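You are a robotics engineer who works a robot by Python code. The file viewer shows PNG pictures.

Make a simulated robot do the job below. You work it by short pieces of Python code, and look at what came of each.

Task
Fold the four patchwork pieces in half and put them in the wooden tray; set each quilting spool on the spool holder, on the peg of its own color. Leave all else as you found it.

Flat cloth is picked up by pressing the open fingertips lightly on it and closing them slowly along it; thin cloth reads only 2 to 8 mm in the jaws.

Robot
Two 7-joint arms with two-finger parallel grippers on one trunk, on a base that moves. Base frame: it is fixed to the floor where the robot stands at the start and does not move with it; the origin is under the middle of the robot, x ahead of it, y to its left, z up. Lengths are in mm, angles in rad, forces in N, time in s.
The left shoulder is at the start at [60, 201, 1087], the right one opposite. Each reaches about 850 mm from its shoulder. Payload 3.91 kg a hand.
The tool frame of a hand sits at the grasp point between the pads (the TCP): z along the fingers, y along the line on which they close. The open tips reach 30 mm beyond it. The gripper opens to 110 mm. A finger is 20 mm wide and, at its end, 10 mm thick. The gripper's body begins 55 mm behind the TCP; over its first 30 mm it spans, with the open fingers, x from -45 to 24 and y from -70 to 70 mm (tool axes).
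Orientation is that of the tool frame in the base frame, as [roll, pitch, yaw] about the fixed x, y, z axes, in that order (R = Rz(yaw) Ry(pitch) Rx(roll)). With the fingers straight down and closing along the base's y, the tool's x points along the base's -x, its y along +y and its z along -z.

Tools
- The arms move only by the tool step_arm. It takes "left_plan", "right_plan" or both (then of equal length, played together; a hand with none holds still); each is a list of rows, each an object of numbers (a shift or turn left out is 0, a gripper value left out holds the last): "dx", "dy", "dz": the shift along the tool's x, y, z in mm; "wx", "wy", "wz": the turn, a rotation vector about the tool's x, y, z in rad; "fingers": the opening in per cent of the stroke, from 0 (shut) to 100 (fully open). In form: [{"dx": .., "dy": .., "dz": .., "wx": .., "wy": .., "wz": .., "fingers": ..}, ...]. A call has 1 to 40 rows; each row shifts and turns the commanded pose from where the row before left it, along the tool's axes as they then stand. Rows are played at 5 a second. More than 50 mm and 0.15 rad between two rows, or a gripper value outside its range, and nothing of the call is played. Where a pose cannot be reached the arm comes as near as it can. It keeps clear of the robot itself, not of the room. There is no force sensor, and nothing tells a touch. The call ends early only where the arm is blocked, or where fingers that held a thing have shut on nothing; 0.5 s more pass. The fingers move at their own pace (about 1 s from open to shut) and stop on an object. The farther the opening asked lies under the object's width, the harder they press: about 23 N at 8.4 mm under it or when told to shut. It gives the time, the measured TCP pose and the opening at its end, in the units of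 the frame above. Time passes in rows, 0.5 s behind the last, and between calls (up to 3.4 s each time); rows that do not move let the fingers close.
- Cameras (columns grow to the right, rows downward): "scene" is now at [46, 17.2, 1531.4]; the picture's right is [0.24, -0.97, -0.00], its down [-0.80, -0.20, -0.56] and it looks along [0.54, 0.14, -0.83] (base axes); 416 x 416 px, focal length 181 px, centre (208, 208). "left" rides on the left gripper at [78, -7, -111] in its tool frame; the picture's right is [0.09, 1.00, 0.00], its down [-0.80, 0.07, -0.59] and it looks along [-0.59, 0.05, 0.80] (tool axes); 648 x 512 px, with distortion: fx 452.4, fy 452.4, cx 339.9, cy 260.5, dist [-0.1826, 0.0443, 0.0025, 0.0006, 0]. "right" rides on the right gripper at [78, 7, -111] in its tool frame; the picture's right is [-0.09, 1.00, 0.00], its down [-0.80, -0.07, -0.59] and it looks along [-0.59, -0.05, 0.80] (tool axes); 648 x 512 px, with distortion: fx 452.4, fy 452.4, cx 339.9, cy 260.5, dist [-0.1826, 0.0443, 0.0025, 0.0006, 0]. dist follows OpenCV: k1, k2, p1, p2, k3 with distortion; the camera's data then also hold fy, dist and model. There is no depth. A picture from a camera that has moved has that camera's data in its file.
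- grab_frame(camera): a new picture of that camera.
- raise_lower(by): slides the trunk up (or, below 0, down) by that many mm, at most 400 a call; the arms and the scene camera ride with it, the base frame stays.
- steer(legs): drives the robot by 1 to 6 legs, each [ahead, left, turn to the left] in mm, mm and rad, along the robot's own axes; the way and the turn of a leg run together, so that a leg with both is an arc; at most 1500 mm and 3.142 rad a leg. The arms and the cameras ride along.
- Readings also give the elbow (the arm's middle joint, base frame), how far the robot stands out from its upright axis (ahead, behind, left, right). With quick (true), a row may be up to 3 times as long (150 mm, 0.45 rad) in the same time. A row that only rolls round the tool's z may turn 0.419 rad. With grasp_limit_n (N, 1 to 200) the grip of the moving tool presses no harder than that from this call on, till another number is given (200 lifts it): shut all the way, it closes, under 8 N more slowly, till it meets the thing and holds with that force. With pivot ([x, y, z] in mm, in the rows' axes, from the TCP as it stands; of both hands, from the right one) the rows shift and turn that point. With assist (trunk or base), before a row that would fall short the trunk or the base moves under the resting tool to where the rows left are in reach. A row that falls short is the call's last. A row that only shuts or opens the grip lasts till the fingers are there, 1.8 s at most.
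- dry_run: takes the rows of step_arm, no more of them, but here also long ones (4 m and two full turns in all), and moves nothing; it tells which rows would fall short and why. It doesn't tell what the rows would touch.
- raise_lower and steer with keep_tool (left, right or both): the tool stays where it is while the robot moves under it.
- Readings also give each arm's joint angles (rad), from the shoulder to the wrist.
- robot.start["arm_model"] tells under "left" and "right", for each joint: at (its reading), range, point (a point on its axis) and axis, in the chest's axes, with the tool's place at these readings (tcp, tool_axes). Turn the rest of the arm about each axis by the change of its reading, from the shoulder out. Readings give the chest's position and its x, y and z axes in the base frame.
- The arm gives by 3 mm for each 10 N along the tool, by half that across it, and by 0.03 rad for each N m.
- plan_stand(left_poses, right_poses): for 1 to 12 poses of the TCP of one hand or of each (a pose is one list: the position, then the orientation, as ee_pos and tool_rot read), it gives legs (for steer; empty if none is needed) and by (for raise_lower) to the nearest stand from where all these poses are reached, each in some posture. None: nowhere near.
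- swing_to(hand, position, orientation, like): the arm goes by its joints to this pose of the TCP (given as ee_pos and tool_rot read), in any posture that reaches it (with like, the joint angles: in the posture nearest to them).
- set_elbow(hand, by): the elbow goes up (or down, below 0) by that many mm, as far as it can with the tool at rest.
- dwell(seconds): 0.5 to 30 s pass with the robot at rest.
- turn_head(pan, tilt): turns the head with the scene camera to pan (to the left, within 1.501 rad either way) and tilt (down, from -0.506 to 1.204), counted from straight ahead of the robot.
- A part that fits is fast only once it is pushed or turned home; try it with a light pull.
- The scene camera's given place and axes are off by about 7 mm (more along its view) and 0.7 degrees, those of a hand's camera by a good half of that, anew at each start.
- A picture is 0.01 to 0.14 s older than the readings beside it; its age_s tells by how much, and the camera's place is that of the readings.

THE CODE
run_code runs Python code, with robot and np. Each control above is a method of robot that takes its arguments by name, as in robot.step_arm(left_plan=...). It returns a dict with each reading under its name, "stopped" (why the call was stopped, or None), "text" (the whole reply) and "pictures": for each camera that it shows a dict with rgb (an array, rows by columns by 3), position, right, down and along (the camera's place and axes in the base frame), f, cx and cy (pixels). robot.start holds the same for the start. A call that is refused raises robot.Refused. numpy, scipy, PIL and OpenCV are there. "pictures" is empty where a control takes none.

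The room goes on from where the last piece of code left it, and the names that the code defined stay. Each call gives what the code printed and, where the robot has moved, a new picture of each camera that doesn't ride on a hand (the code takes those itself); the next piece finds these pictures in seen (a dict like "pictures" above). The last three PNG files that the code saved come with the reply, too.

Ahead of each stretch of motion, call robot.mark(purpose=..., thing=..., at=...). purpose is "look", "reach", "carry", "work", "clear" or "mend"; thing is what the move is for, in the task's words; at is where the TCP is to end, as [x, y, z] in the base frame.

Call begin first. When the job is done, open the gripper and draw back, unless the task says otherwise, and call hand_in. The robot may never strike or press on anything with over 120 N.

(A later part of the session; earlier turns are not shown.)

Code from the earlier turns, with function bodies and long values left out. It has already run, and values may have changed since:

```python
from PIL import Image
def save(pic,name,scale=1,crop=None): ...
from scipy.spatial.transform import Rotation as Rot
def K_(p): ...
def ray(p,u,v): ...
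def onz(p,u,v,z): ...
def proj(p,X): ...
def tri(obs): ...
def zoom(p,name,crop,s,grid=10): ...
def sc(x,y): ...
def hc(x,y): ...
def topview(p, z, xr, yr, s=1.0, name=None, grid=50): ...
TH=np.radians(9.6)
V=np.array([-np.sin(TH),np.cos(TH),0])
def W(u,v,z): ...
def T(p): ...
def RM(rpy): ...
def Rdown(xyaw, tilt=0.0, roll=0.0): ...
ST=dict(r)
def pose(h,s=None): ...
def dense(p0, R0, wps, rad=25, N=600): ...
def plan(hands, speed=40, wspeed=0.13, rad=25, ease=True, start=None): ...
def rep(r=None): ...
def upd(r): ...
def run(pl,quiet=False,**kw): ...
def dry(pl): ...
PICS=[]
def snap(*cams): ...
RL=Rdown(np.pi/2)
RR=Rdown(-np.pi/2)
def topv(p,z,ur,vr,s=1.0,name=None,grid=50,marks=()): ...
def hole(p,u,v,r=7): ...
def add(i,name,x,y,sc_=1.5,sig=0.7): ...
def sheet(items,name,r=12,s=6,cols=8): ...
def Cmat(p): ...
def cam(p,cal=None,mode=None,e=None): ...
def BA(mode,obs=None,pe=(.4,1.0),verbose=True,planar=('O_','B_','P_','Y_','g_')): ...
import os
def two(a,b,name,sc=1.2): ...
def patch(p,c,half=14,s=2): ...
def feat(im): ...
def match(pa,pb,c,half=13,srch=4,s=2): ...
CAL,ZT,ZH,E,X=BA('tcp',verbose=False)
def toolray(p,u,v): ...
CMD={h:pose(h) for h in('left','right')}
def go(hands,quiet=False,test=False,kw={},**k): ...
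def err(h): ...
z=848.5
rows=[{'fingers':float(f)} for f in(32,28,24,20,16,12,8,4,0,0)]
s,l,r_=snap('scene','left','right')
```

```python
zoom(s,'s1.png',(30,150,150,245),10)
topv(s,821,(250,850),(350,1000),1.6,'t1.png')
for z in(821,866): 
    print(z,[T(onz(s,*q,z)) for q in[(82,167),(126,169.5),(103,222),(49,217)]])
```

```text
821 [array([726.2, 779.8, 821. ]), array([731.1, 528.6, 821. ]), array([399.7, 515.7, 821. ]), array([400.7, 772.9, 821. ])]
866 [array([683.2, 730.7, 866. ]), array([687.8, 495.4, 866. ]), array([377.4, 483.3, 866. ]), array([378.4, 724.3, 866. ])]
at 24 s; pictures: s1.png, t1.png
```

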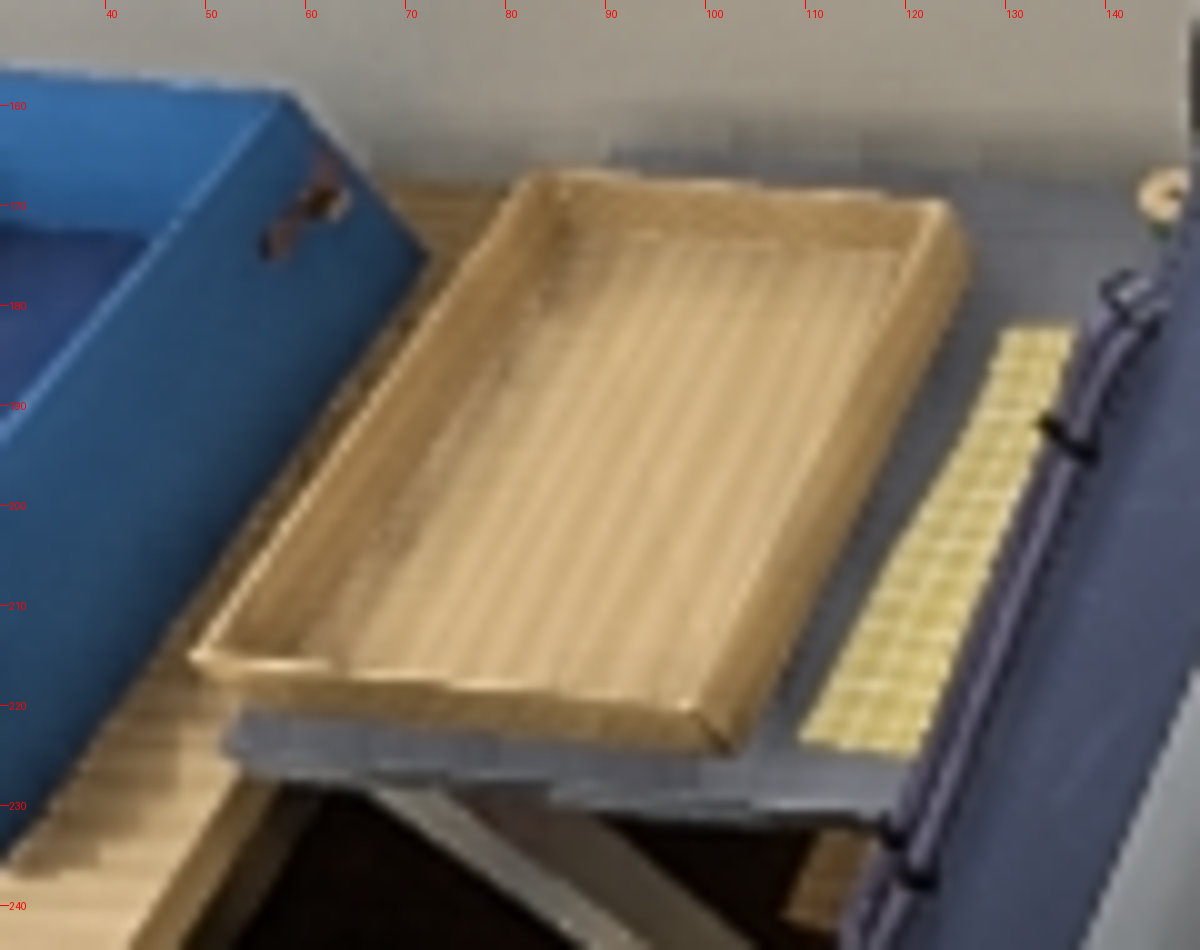

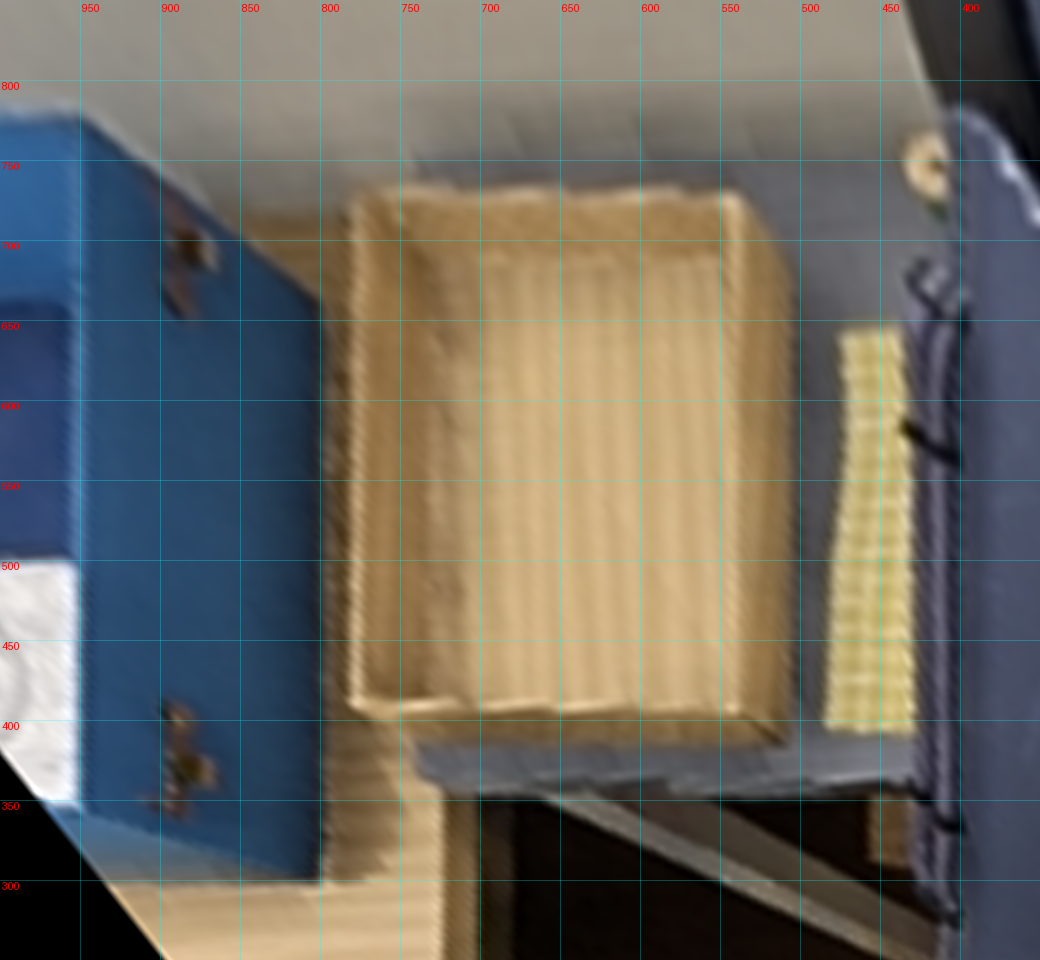

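```python
def basepose(): 
    b=ST['robot x, y, heading'];return np.array([b[0],b[1],0.]),b[2]
def drive(u,v,hd=0.):
    b,a=basepose();d=W(u,v,0)-b;da=TH+hd-a
    Ra=Rot.from_rotvec([0,0,a]).as_matrix();dl=Ra.T@d
    if abs(da)<.004: da=0.
    old={h:pose(h) for h in CMD}
    upd(robot.steer(legs=[[float(dl[0]),float(dl[1]),float(da)]]))
    b2,a2=basepose();Rz=Rot.from_rotvec([0,0,a2-a]).as_matrix()
    for h in CMD: CMD[h]=(b2+Rz@(CMD[h][0]-b),Rz@CMD[h][1])
    rep();print('err',err('left'),err('right'))
robot.mark(purpose="carry",thing="orange patchwork piece",at=W(600,678,1030).tolist())
drive(-3,360)
s,l,r_=snap('scene','left','right');two(l,r_,'lr.png');save(s,'s.png',2.5)
def Rt(h,t): # tips swung away from the robot by t, about the fold line
    return Rot.from_rotvec(-V*t).as_matrix()@(RL if h=='left' else RR)
def both(wps,vc,sep=122,f=None):
    return {h:[(W(w[0],vc+sg*sep/2,w[1])-Rt(h,w[2])[:,2]*30,Rt(h,w[2]),w[3] if len(w)>3 else None) for w in wps] for h,sg in(('left',1),('right',-1))}
for t in(.3,.4,.5):
    go(both([(600,1000,t),(665,940,t),(555,835,t)],617),test=True)
```

```text
left uvz [ 508.3  212.4 1030.4] z-axis [-0.004, -0.0, -1.0] xyaw 91.0 gap 1.8 q [-0.569, 1.127, 0.326, 0.894, -0.553, 1.433, -0.651] elb [ 313.9  453.  1280. ]
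right uvz [ 509.9   90.3 1030.9] z-axis [-0.004, -0.002, -1.0] xyaw -89.3 gap 2.0 q [0.393, 0.56, 0.539, 1.497, -0.661, 1.26, -1.25] elb [ 226.9   -7.9 1333. ]
t 26.8 base uv [  0.4 354.6] head 0.4 stopped: None out [570.0, 290.0, 300.0, 440.0] chest z 1086.8
err (array([-6.3,  1.5,  0.4]), array([-0.1,  3.6,  6.7])) (array([-6.1,  1.4,  0.9]), array([-2. ,  3.6,  1.2]))
19 right hand would fall short: row 14, 15 (row 14: joint 4 at its end (1 is at the shoulder); short by 4.0 mm and 0.0 rad; the last pose is in reach with the trunk moved by 50.0 mm; with assist the robot looks for a place from which the rows are in reach)
19 every row is in reach
19 every row is in reach
at 28 s; pictures: scene, lr.png, s.png
```

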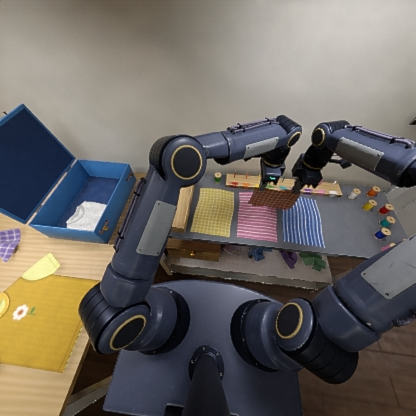

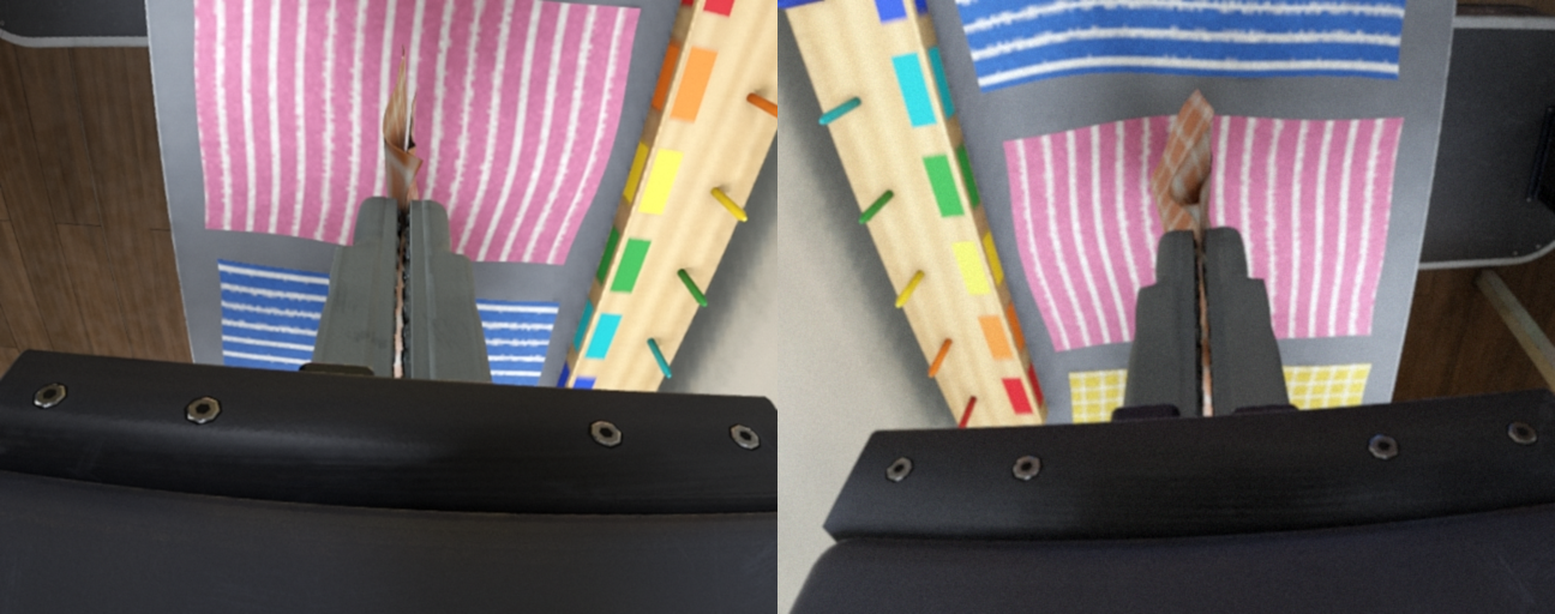

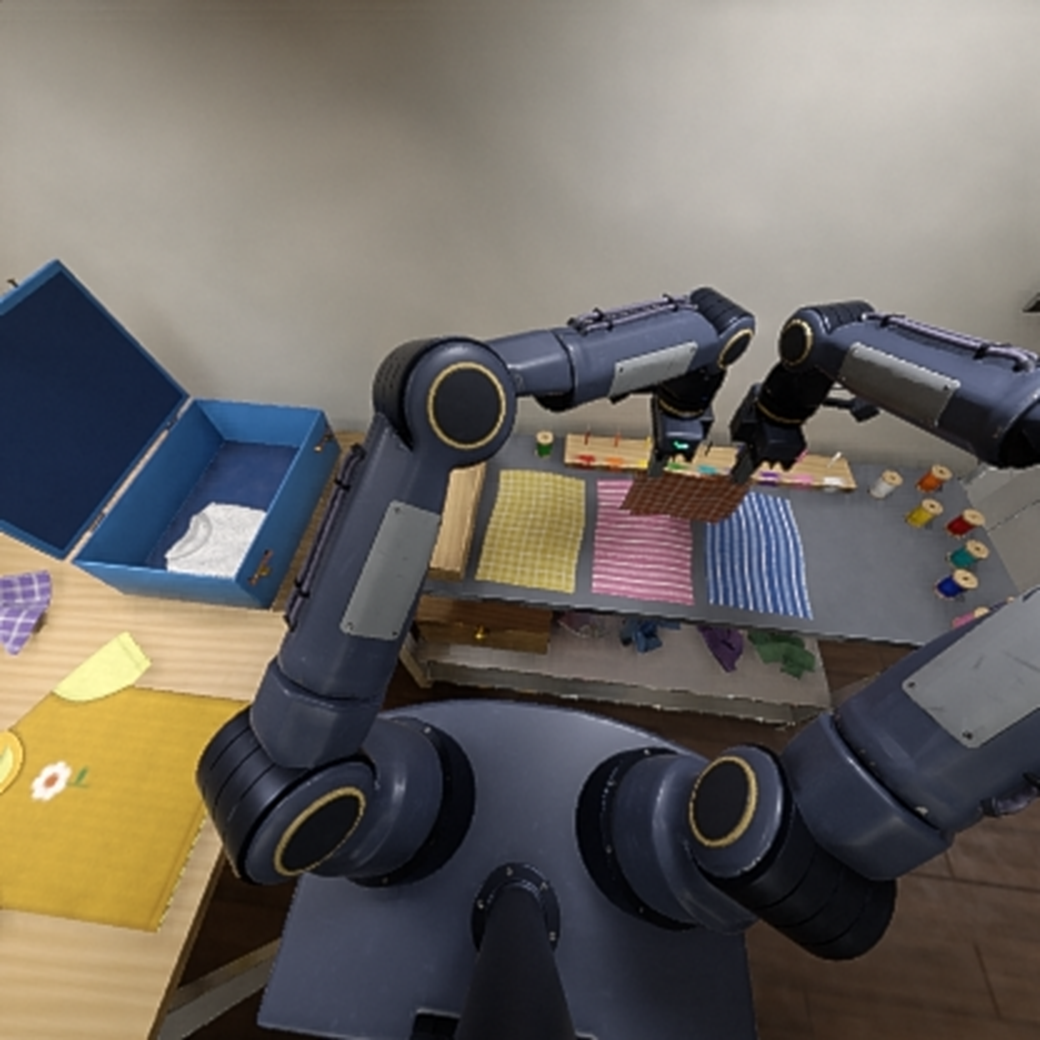

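```python
CMD['left']=(pose('left')[0]-W(-.4,-.5,.7),CMD['left'][1]);CMD['right']=(pose('right')[0]-W(-.1,-.5,.6),CMD['right'][1])
def drive(u,v,hd=0.):
    b,a=basepose();d=W(u,v,0)-b;da=TH+hd-a
    Ra=Rot.from_rotvec([0,0,a]).as_matrix();dl=Ra.T@d
    if abs(da)<.004: da=0.
    old={h:pose(h)[0]-CMD[h][0] for h in CMD}
    upd(robot.steer(legs=[[float(dl[0]),float(dl[1]),float(da)]]))
    b2,a2=basepose();Rz=Rot.from_rotvec([0,0,a2-a]).as_matrix()
    for h in CMD: CMD[h]=(pose(h)[0]-Rz@old[h],Rz@CMD[h][1])
    rep();print('err',err('left'),err('right'))
def px(p,x,y,z,side=0,sc=1.2): return T(onz(cam(p),(x-777.6*side)/sc-.5,y/sc-.5,z))
print('B_NL',px(l,218,261,ZT),px(r_,1397,77,ZT,1),'P_NR',px(l,204,228,ZT),px(r_,1402,118,ZT,1),'P_FR',px(l,560,264,ZT),px(r_,1004,141,ZT,1),'P_FL',px(l,640,8,ZT),px(r_,1057,351,ZT,1),'P_NL',px(r_,1371,334,ZT,1))
print('B_FL',px(l,559,304,ZT),px(r_,980,92,ZT,1))
PL1,PR1=l,r_
go(both([(610,1000,.4)],617),speed=42)
s,l,r_=snap('scene','left','right');two(l,r_,'lr.png');save(s,'s.png',2.5)
```

```text
B_NL [389.2  81.7 821.2] [389.5  80.8 821.2] P_NR [381.7 107.2 821.2] [383.8 106.  821.2] P_FR [626.3 104.6 821.2] [628.5 102.8 821.2] P_FL [631.2 273.9 821.2] [630.3 272.3 821.2] P_NL [385.2 273.9 821.2]
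B_FL [634.7  71.3 821.2] [636.1  70.8 821.2]
rows 13
left uvz [ 594.5  675.2 1027.8] z-axis [0.386, 0.001, -0.922] xyaw 90.4 gap 1.8 q [0.309, 0.559, 0.262, 1.438, -0.595, 0.785, -1.412] elb [ 225.9  706.2 1337. ]
right uvz [ 597.4  552.9 1027.6] z-axis [0.386, 0.001, -0.922] xyaw -89.6 gap 2.0 q [-0.623, 1.316, 0.398, 0.616, -0.955, 1.286, -0.613] elb [ 324.4  305.2 1232. ]
t 31.6 base uv [  0.5 354.2] head 0.4 stopped: None out [630.0, 290.0, 420.0, 300.0] chest z 1086.4
at 32 s; pictures: scene, lr.png, s.png
```

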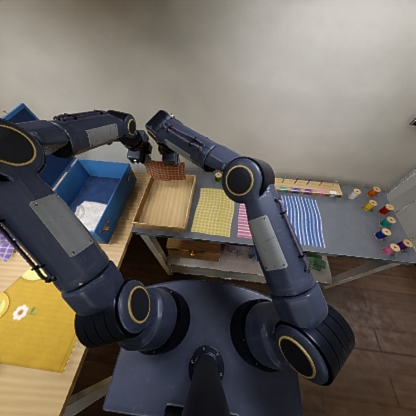

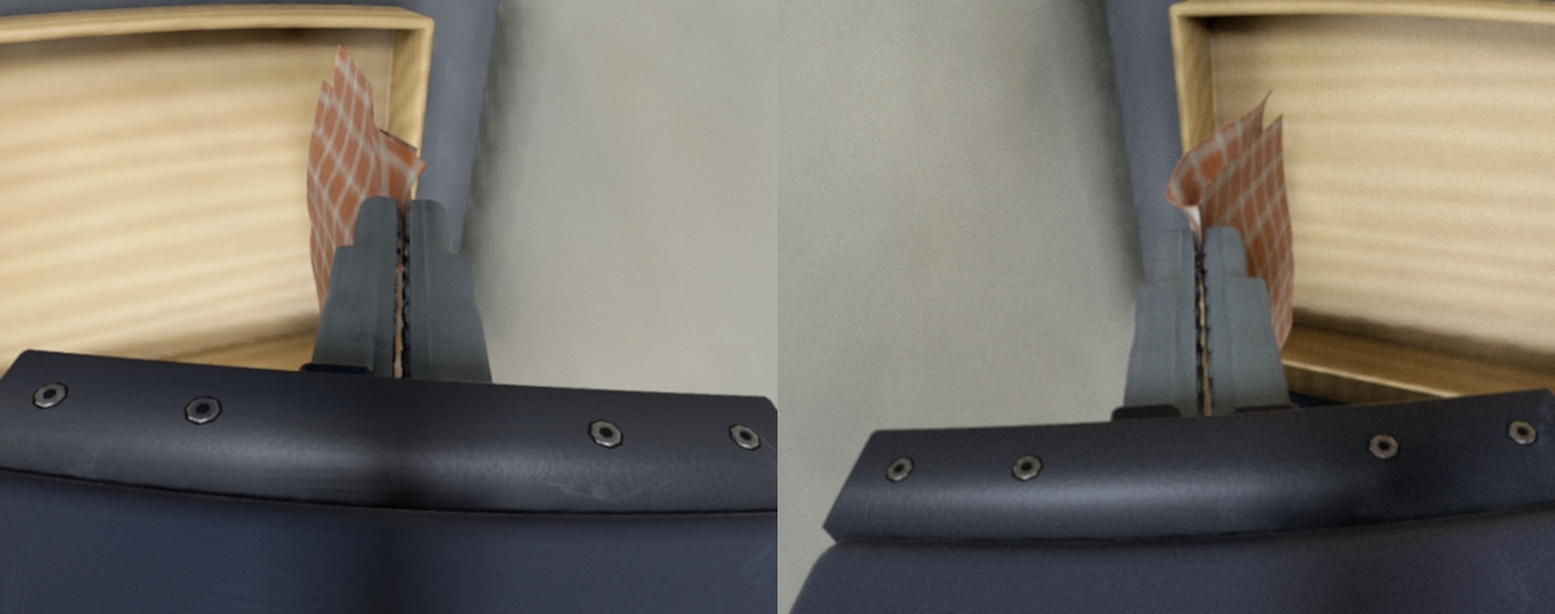

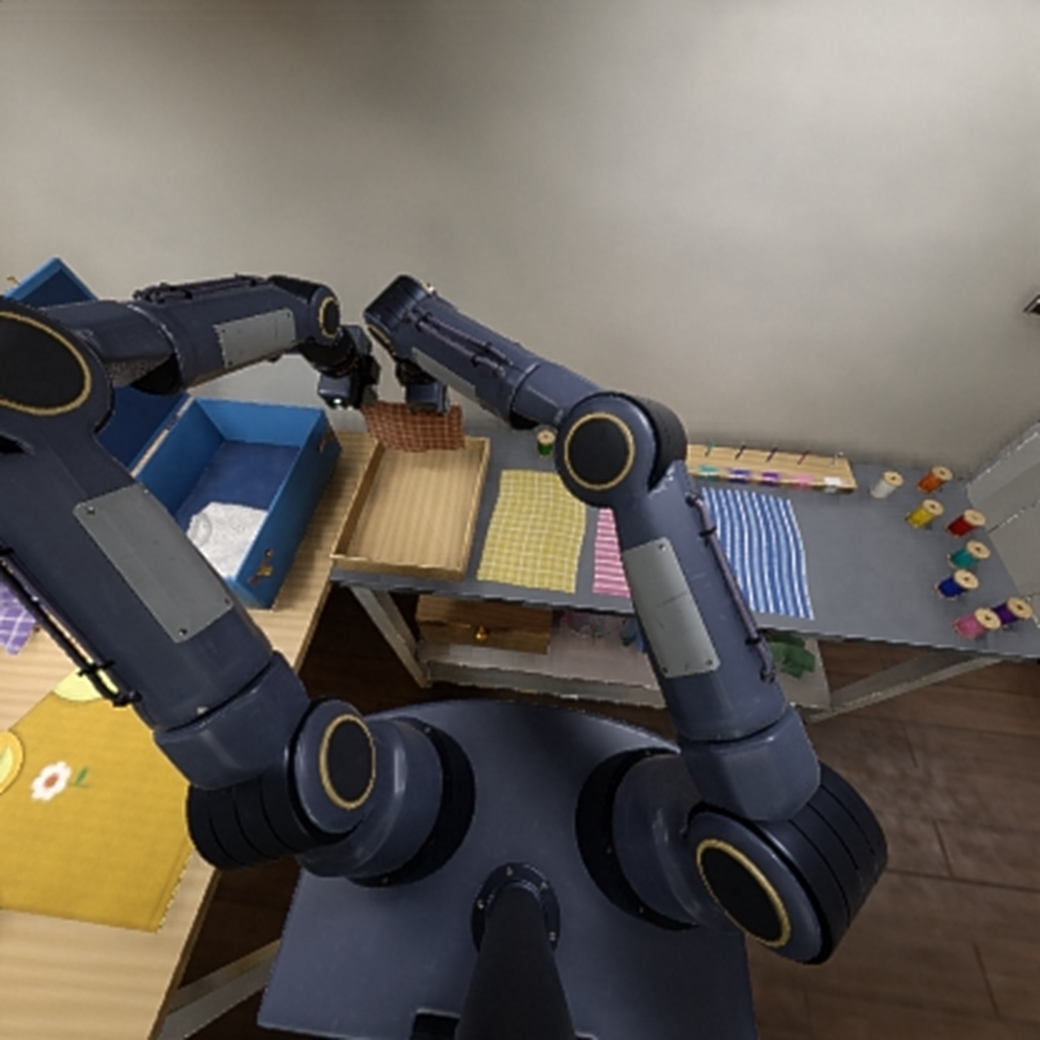

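```python
def sync(hs=('left','right'),k=.7):
    for h in hs:
        p,R=pose(h);CMD[h]=(p,Rot.from_rotvec(k*Rot.from_matrix(R@CMD[h][1].T).as_rotvec()).as_matrix()@CMD[h][1])
print(err('left'),err('right'))
for z in(824,828,832): print('floor',z,px(l,394,30,z),px(r_,1211,18,z,1), 'left wall foot',px(r_,1400,325,z,1),'right wall foot',px(l,250,345,z))
for z in(860,866,872): print('rim',z,px(l,433,19,z),px(r_,1171,6,z,1),px(l,424,27,z),px(r_,1181,15,z,1),[T(onz(s,x/2.5,y/2.5,z)) for x,y in[(333,555),(466,571),(489,438)]])
for z in(880,895,910): print('cloth corners',z,px(l,339,44,z),px(l,325,80,z),px(r_,1271,91,z,1),px(r_,1282,114,z,1))
zoom(s,'s1.png',(125,150,215,240),10)
topv(cam(l),828,(400,760),(480,760),2,'t1.png');topv(cam(r_),828,(400,760),(480,760),2,'t2.png')
def hcat(fs,out):
    ims=[Image.open(f).copy() for f in fs];c=Image.new('RGB',(sum(i.width for i in ims),max(i.height for i in ims)));x=0
    for i in ims: c.paste(i,(x,0));x+=i.width
    for f in fs: os.remove(f)
    c.save(out)
hcat(['t1.png','t2.png'],'t3.png')
```

```text
(array([-3.8, -2.8,  0.2]), array([-2. ,  3.4,  6.6])) (array([-0.9, -3.1, -0. ]), array([-2. ,  3.4,  7.2]))
floor 824 [669.7 704.3 824. ] [669.2 507.4 824. ] left wall foot [545.2 696.7 824. ] right wall foot [577.9 495.5 824. ]
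floor 828 [668.1 704.9 828. ] [667.6 506.9 828. ] left wall foot [545.3 693.7 828. ] right wall foot [577.5 498.9 828. ]
floor 832 [666.5 705.5 832. ] [666.1 506.4 832. ] left wall foot [545.3 690.8 832. ] right wall foot [577.1 502.2 832. ]
rim 860 [675.8 715.8 860. ] [676.3 496.3 860. ] [671.3 711.6 860. ] [671.3 501.  860. ] [array([386.4, 719.1, 860. ]), array([381.4, 489.8, 860. ]), array([684.4, 496.4, 860. ])]
rim 866 [672.9 716.5 866. ] [673.6 495.8 866. ] [668.5 712.4 866. ] [668.6 500.3 866. ] [array([383.4, 715.9, 866. ]), array([378.4, 488.6, 866. ]), array([678.7, 495.2, 866. ])]
rim 872 [670.  717.3 872. ] [670.8 495.2 872. ] [665.7 713.2 872. ] [665.9 499.6 872. ] [array([380.3, 712.7, 872. ]), array([375.4, 487.5, 872. ]), array([673., 494., 872.])]
cloth corners 880 [621.2 705.6 880. ] [615.3 689.4 880. ] [619.8 533.9 880. ] [614.6 544.7 880. ]
cloth corners 895 [616.8 708.2 895. ] [611.2 693.  895. ] [615.7 530.1 895. ] [610.7 540.2 895. ]
cloth corners 910 [612.3 710.8 910. ] [607.  696.5 910. ] [611.5 526.2 910. ] [606.9 535.7 910. ]
at 32 s; pictures: s1.png, t3.png
```

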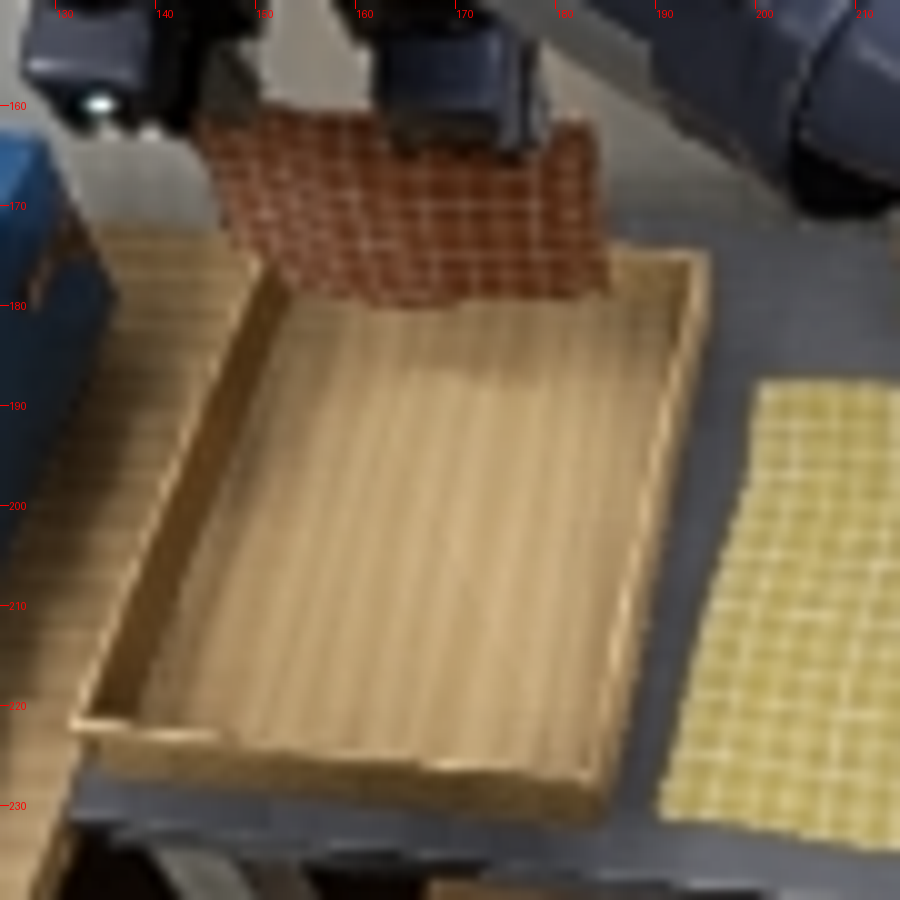

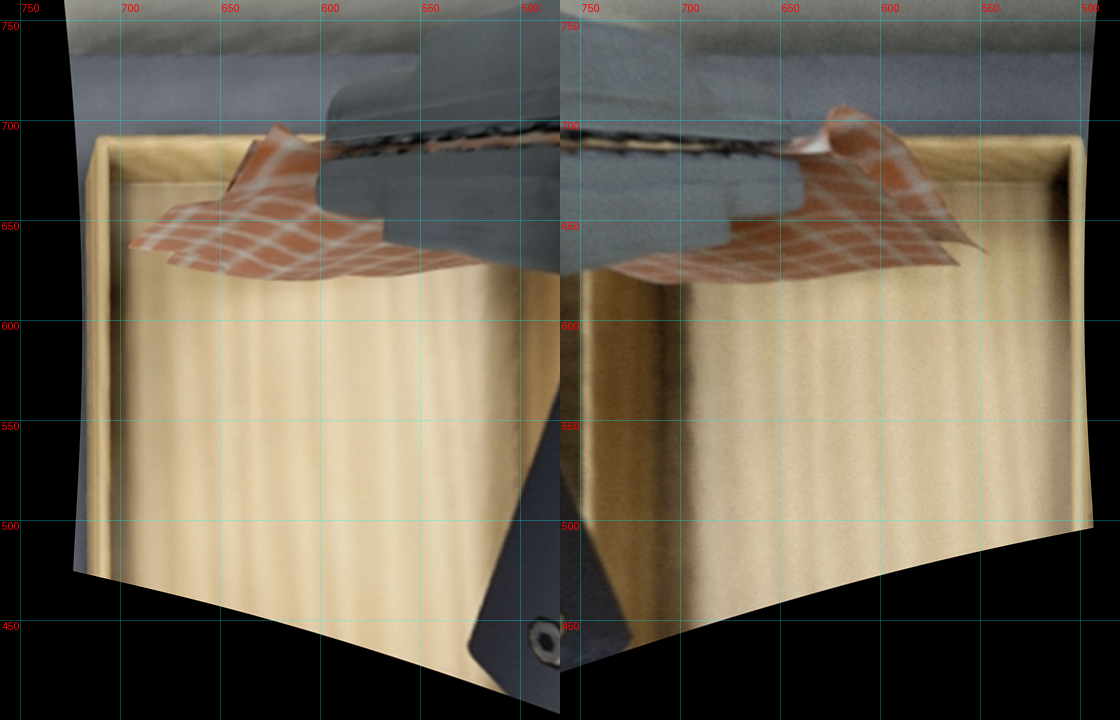

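```python
sync()
robot.mark(purpose="carry",thing="orange patchwork piece",at=W(540,662,864).tolist())
w=both([(648,968,.4),(651,935,.4),(625,915,.4),(551,836,.4)],601)
go(w,speed=[22,15,12,14],rad=10,test=True)
go(w,speed=[22,15,12,14],rad=10)
print(err('left'),err('right'))
s,l,r_=snap('scene','left','right');two(l,r_,'lr.png');zoom(s,'s1.png',(125,150,215,240),10)
```

```text
17 every row is in reach
rows 17
left uvz [539.  662.1 864.6] z-axis [0.386, 0.001, -0.922] xyaw 90.4 gap 1.8 q [0.25, 0.73, -0.014, 1.756, -0.862, 0.262, -1.105] elb [ 273.9  696.1 1305. ]
right uvz [538.5 540.4 864. ] z-axis [0.389, -0.003, -0.921] xyaw -90.1 gap 2.0 q [-0.571, 1.365, 0.284, 1.094, -1.119, 0.908, -0.192] elb [ 336.6  299.1 1213. ]
t 35.5 base uv [  0.5 354.2] head 0.4 stopped: None out [570.0, 290.0, 410.0, 300.0] chest z 1087.2
(array([-0.4,  0.1,  1. ]), array([-2. ,  3.4,  6.6])) (array([-0.9,  0.4,  0.4]), array([-3. ,  0.4, -1.8]))
at 35 s; pictures: scene, lr.png, s1.png
```

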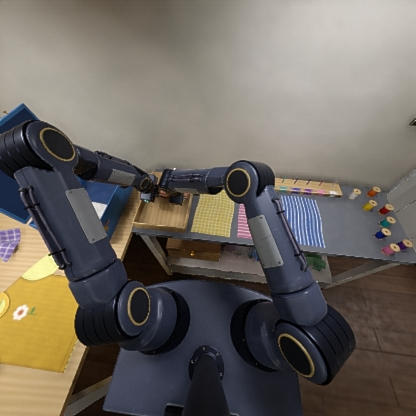

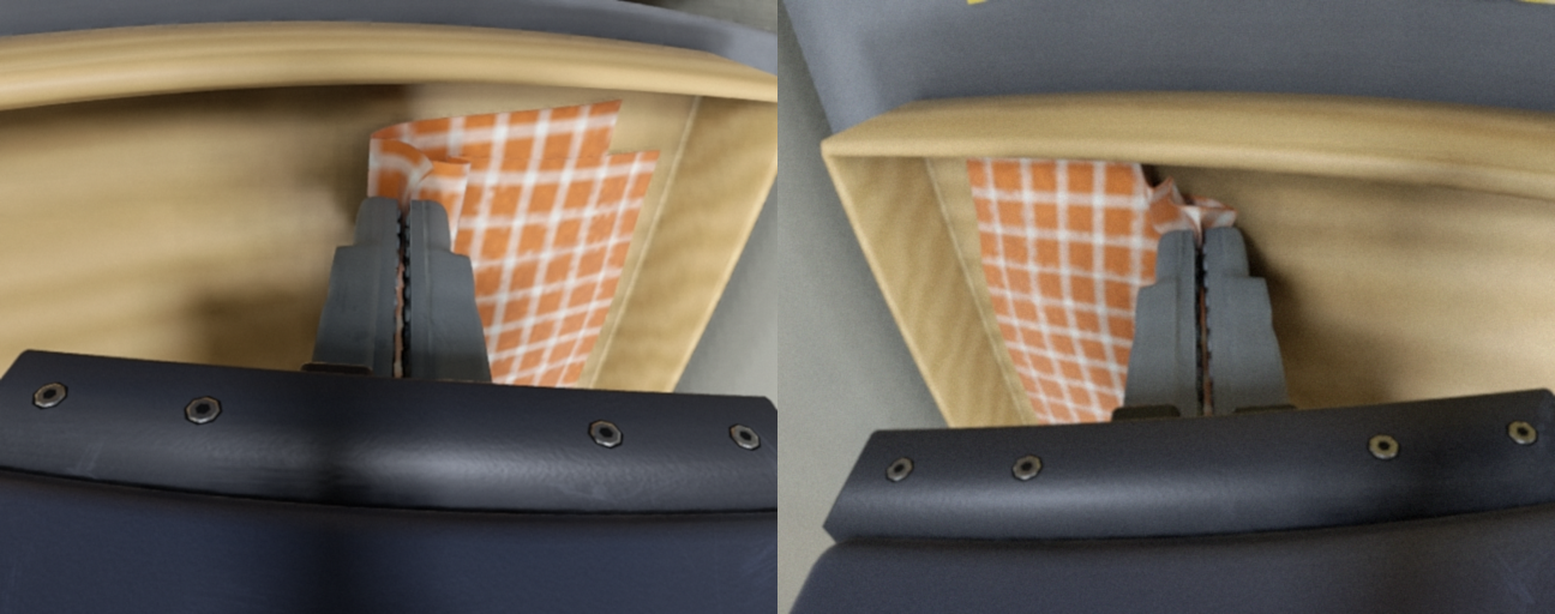

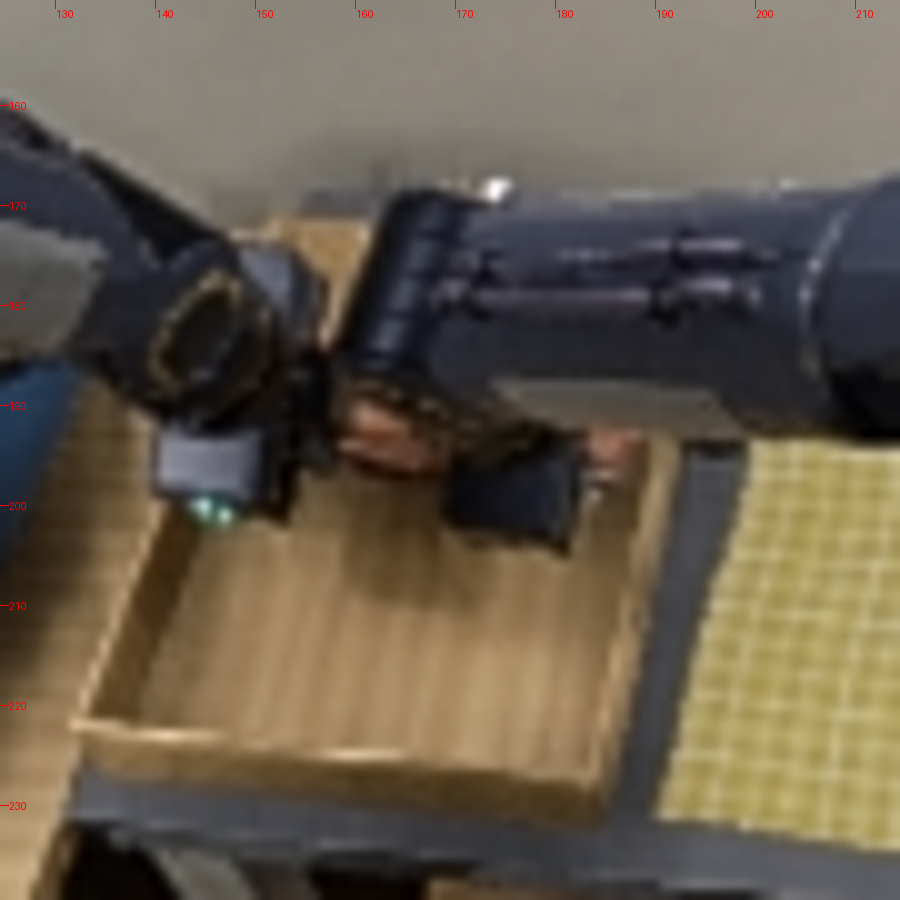

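```python
topv(cam(l),828,(490,700),(570,730),4,'t1.png',grid=20);topv(cam(r_),828,(490,700),(480,640),4,'t2.png',grid=20);hcat(['t1.png','t2.png'],'t3.png')
zoom(l,'z1.png',(270,70,440,240),4,20);zoom(r_,'z2.png',(260,100,430,270),4,20);hcat(['z1.png','z2.png'],'z3.png')
```

```text
at 35 s; pictures: t3.png, z3.png
```

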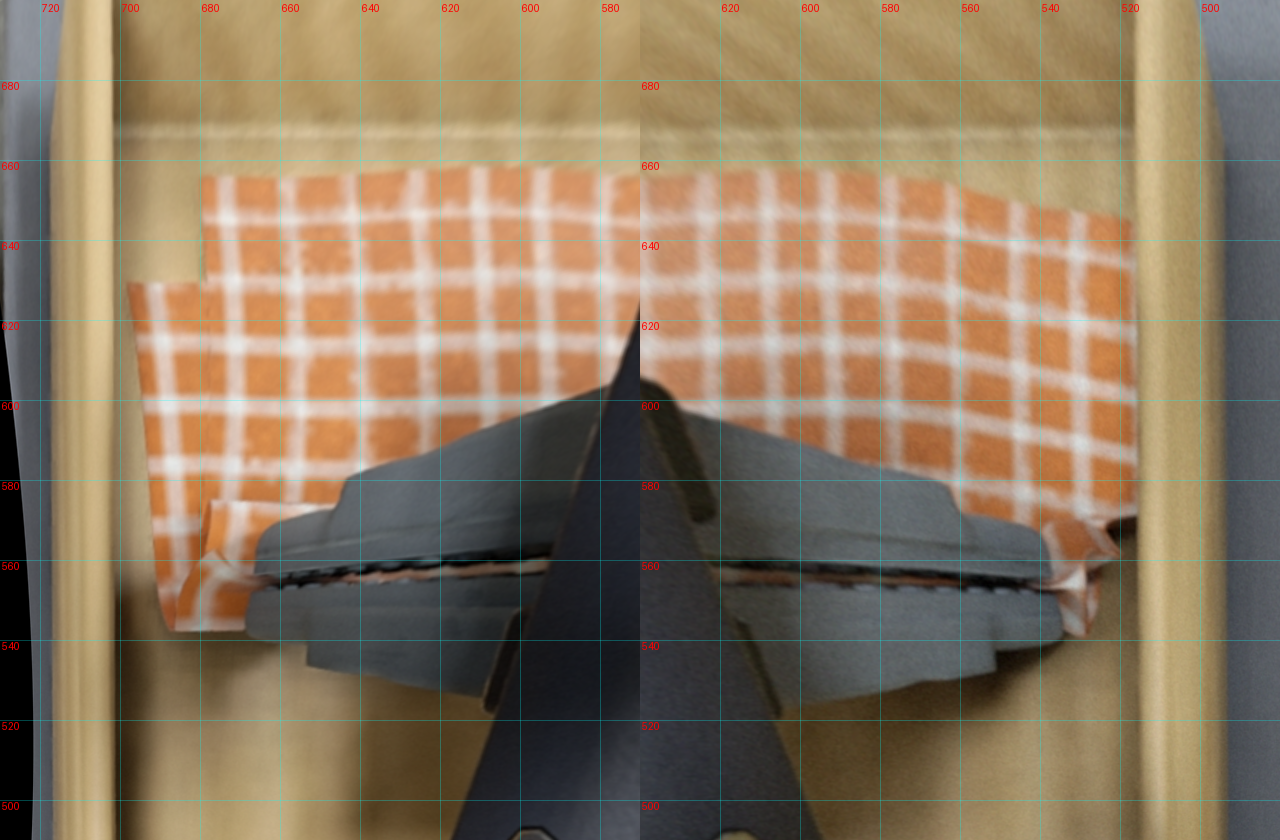

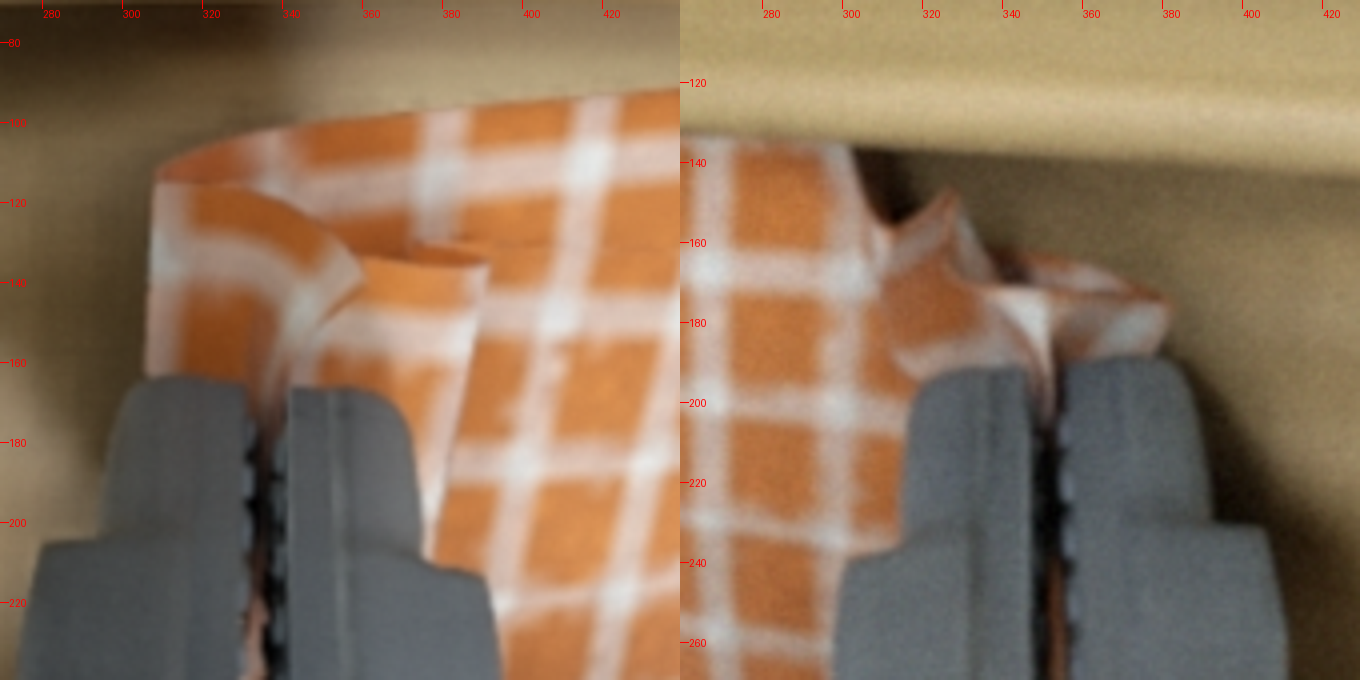

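```python
robot.mark(purpose="work",thing="orange patchwork piece",at=W(521,662,868).tolist())
go(both([(533,840,.4)],601),speed=7)
def look_tray(z=828,ur=(480,700)):
    s,l,r_=snap('scene','left','right')
    topv(cam(l),z,ur,(570,730),4,'t1.png',grid=20);topv(cam(r_),z,ur,(480,640),4,'t2.png',grid=20);hcat(['t1.png','t2.png'],'t3.png')
    zoom(l,'z1.png',(270,70,440,240),4,20);zoom(r_,'z2.png',(260,100,430,270),4,20);hcat(['z1.png','z2.png'],'z3.png')
    return s,l,r_
s,l,r_=look_tray()
```

```text
rows 4
left uvz [521.2 661.6 868.3] z-axis [0.387, 0.001, -0.922] xyaw 90.4 gap 1.8 q [0.225, 0.691, -0.054, 1.824, -0.881, 0.223, -1.077] elb [ 265.   691.5 1316. ]
right uvz [521.4 539.8 868.8] z-axis [0.389, -0.004, -0.921] xyaw -90.2 gap 2.0 q [-0.59, 1.33, 0.276, 1.168, -1.126, 0.895, -0.138] elb [ 331.5  298.9 1226. ]
t 36.7 base uv [  0.5 354.2] head 0.4 stopped: None out [560.0, 290.0, 410.0, 300.0] chest z 1087.2
at 37 s; pictures: scene, t3.png, z3.png
```

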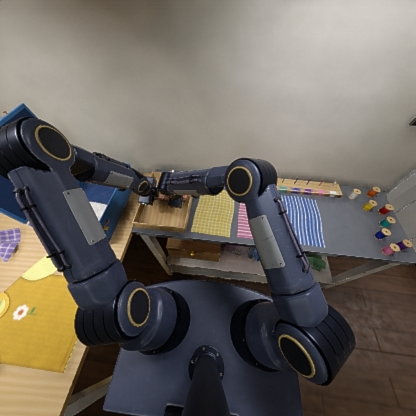

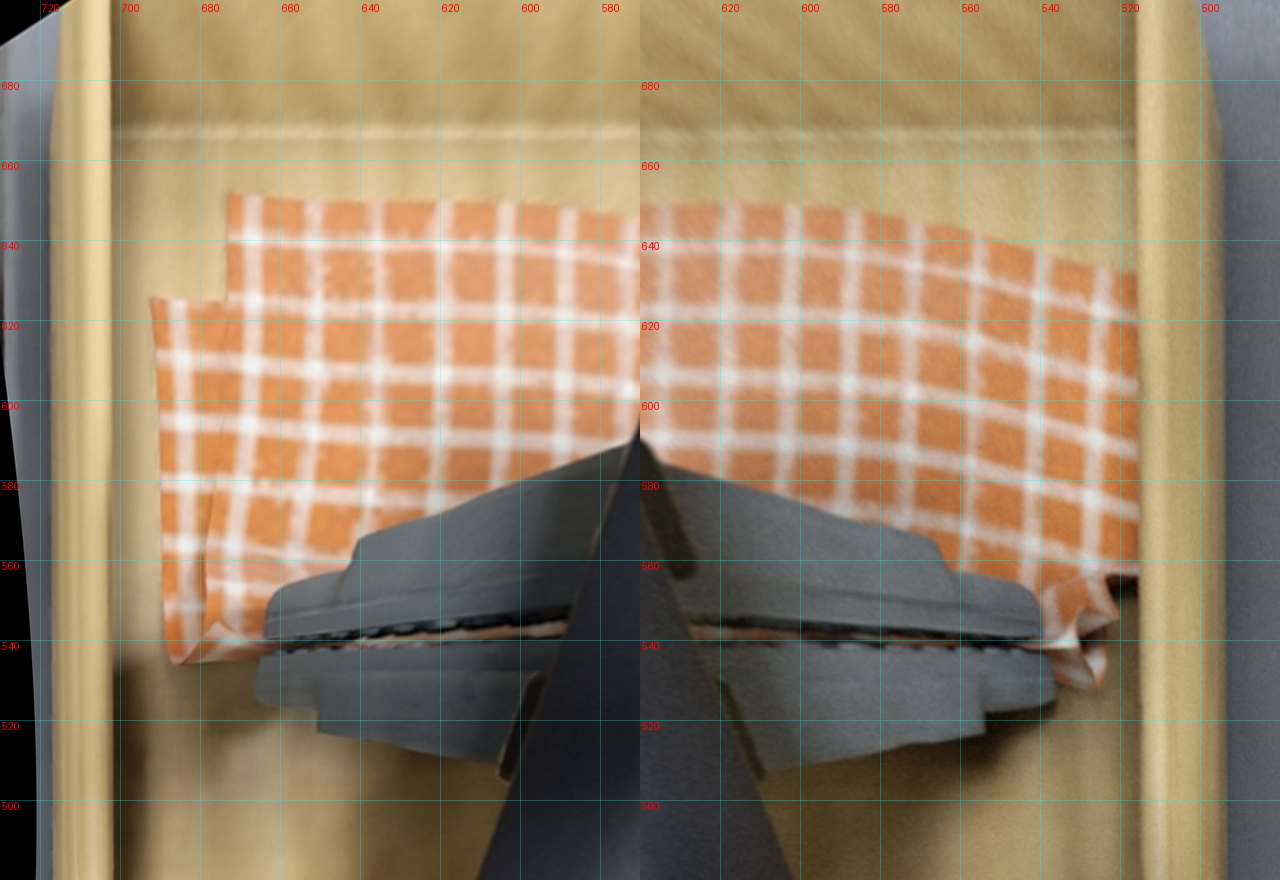

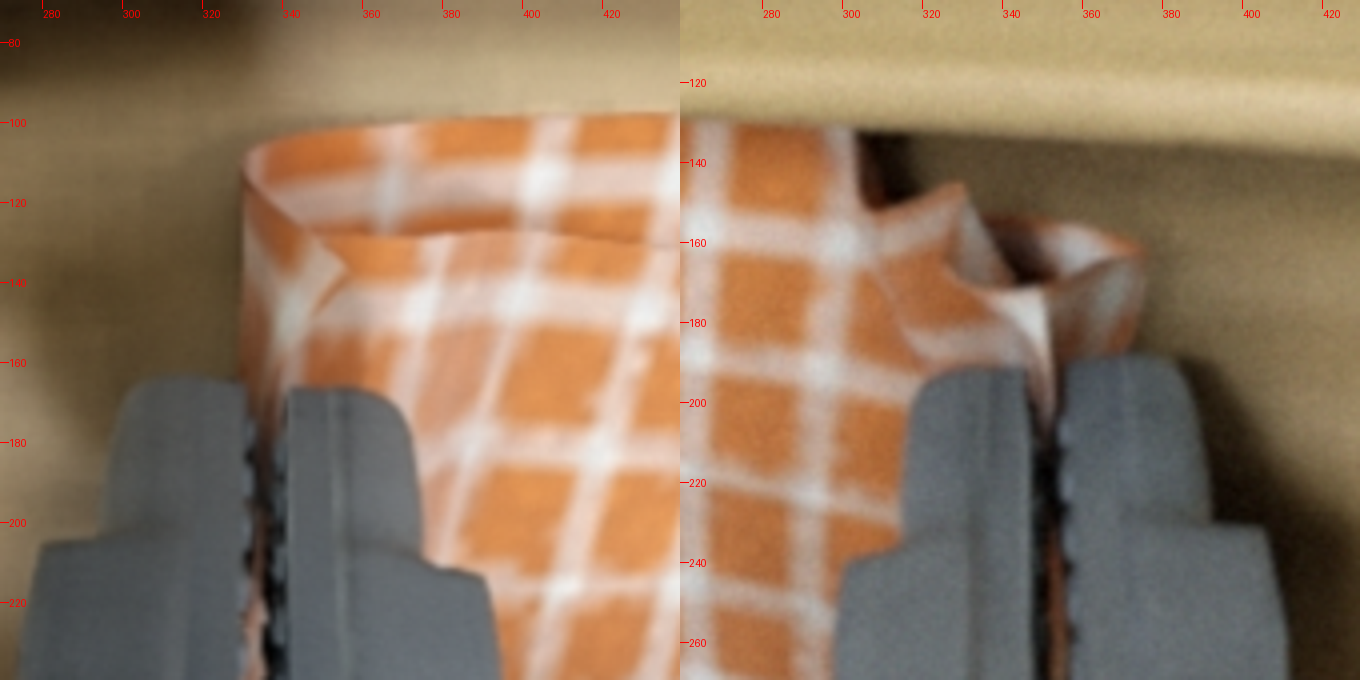

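```python
print([(p['id'],p['cam'],T(p['tcp']).round().tolist() if 'tcp' in p else '',p.get('gap')) for p in PICS if p['cam']!='scene'])
for k,i in enumerate((11,14)): topv(cam(PICS[i]),ZT,(370,650),(-190,-110),4,f'a{k}.png',grid=20)
for k,i in enumerate((12,15)): topv(cam(PICS[i]),ZT,(370,650),(-310,-230),4,f'b{k}.png',grid=20)
hcat(['a0.png','a1.png','b1.png','b0.png'],'t3.png')
zoom(PICS[14],'z1.png',(240,90,440,200),4,20);zoom(PICS[15],'z2.png',(260,120,460,230),4,20);hcat(['z1.png','z2.png'],'z3.png')
```

```text
[(0, 'left', [377.0, 16.0, 1025.0], 110), (1, 'right', [350.0, -390.0, 988.0], 110), (3, 'left', [369.0, 78.0, 1025.0], 110.0), (4, 'right', [409.0, -326.0, 988.0], 110.0), (6, 'left', [513.0, -140.0, 1000.0], 39.4), (7, 'right', [513.0, -270.0, 1001.0], 39.2), (9, 'left', [510.0, -149.0, 865.0], 39.4), (10, 'right', [509.0, -271.0, 863.0], 39.2), (11, 'left', [508.0, -149.0, 851.0], 39.4), (12, 'right', [509.0, -271.0, 851.0], 39.2), (14, 'left', [508.0, -150.0, 851.0], 1.8), (15, 'right', [509.0, -271.0, 851.0], 4.8), (17, 'left', [509.0, -150.0, 1031.0], 1.8), (18, 'right', [509.0, -271.0, 1031.0], 2.0), (20, 'left', [508.0, 212.0, 1030.0], 1.8), (21, 'right', [510.0, 90.0, 1031.0], 2.0), (23, 'left', [595.0, 675.0, 1028.0], 1.8), (24, 'right', [597.0, 553.0, 1028.0], 2.0), (26, 'left', [539.0, 662.0, 865.0], 1.8), (27, 'right', [538.0, 540.0, 864.0], 2.0), (29, 'left', [521.0, 662.0, 868.0], 1.8), (30, 'right', [521.0, 540.0, 869.0], 2.0)]
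at 37 s; pictures: t3.png, z3.png
```

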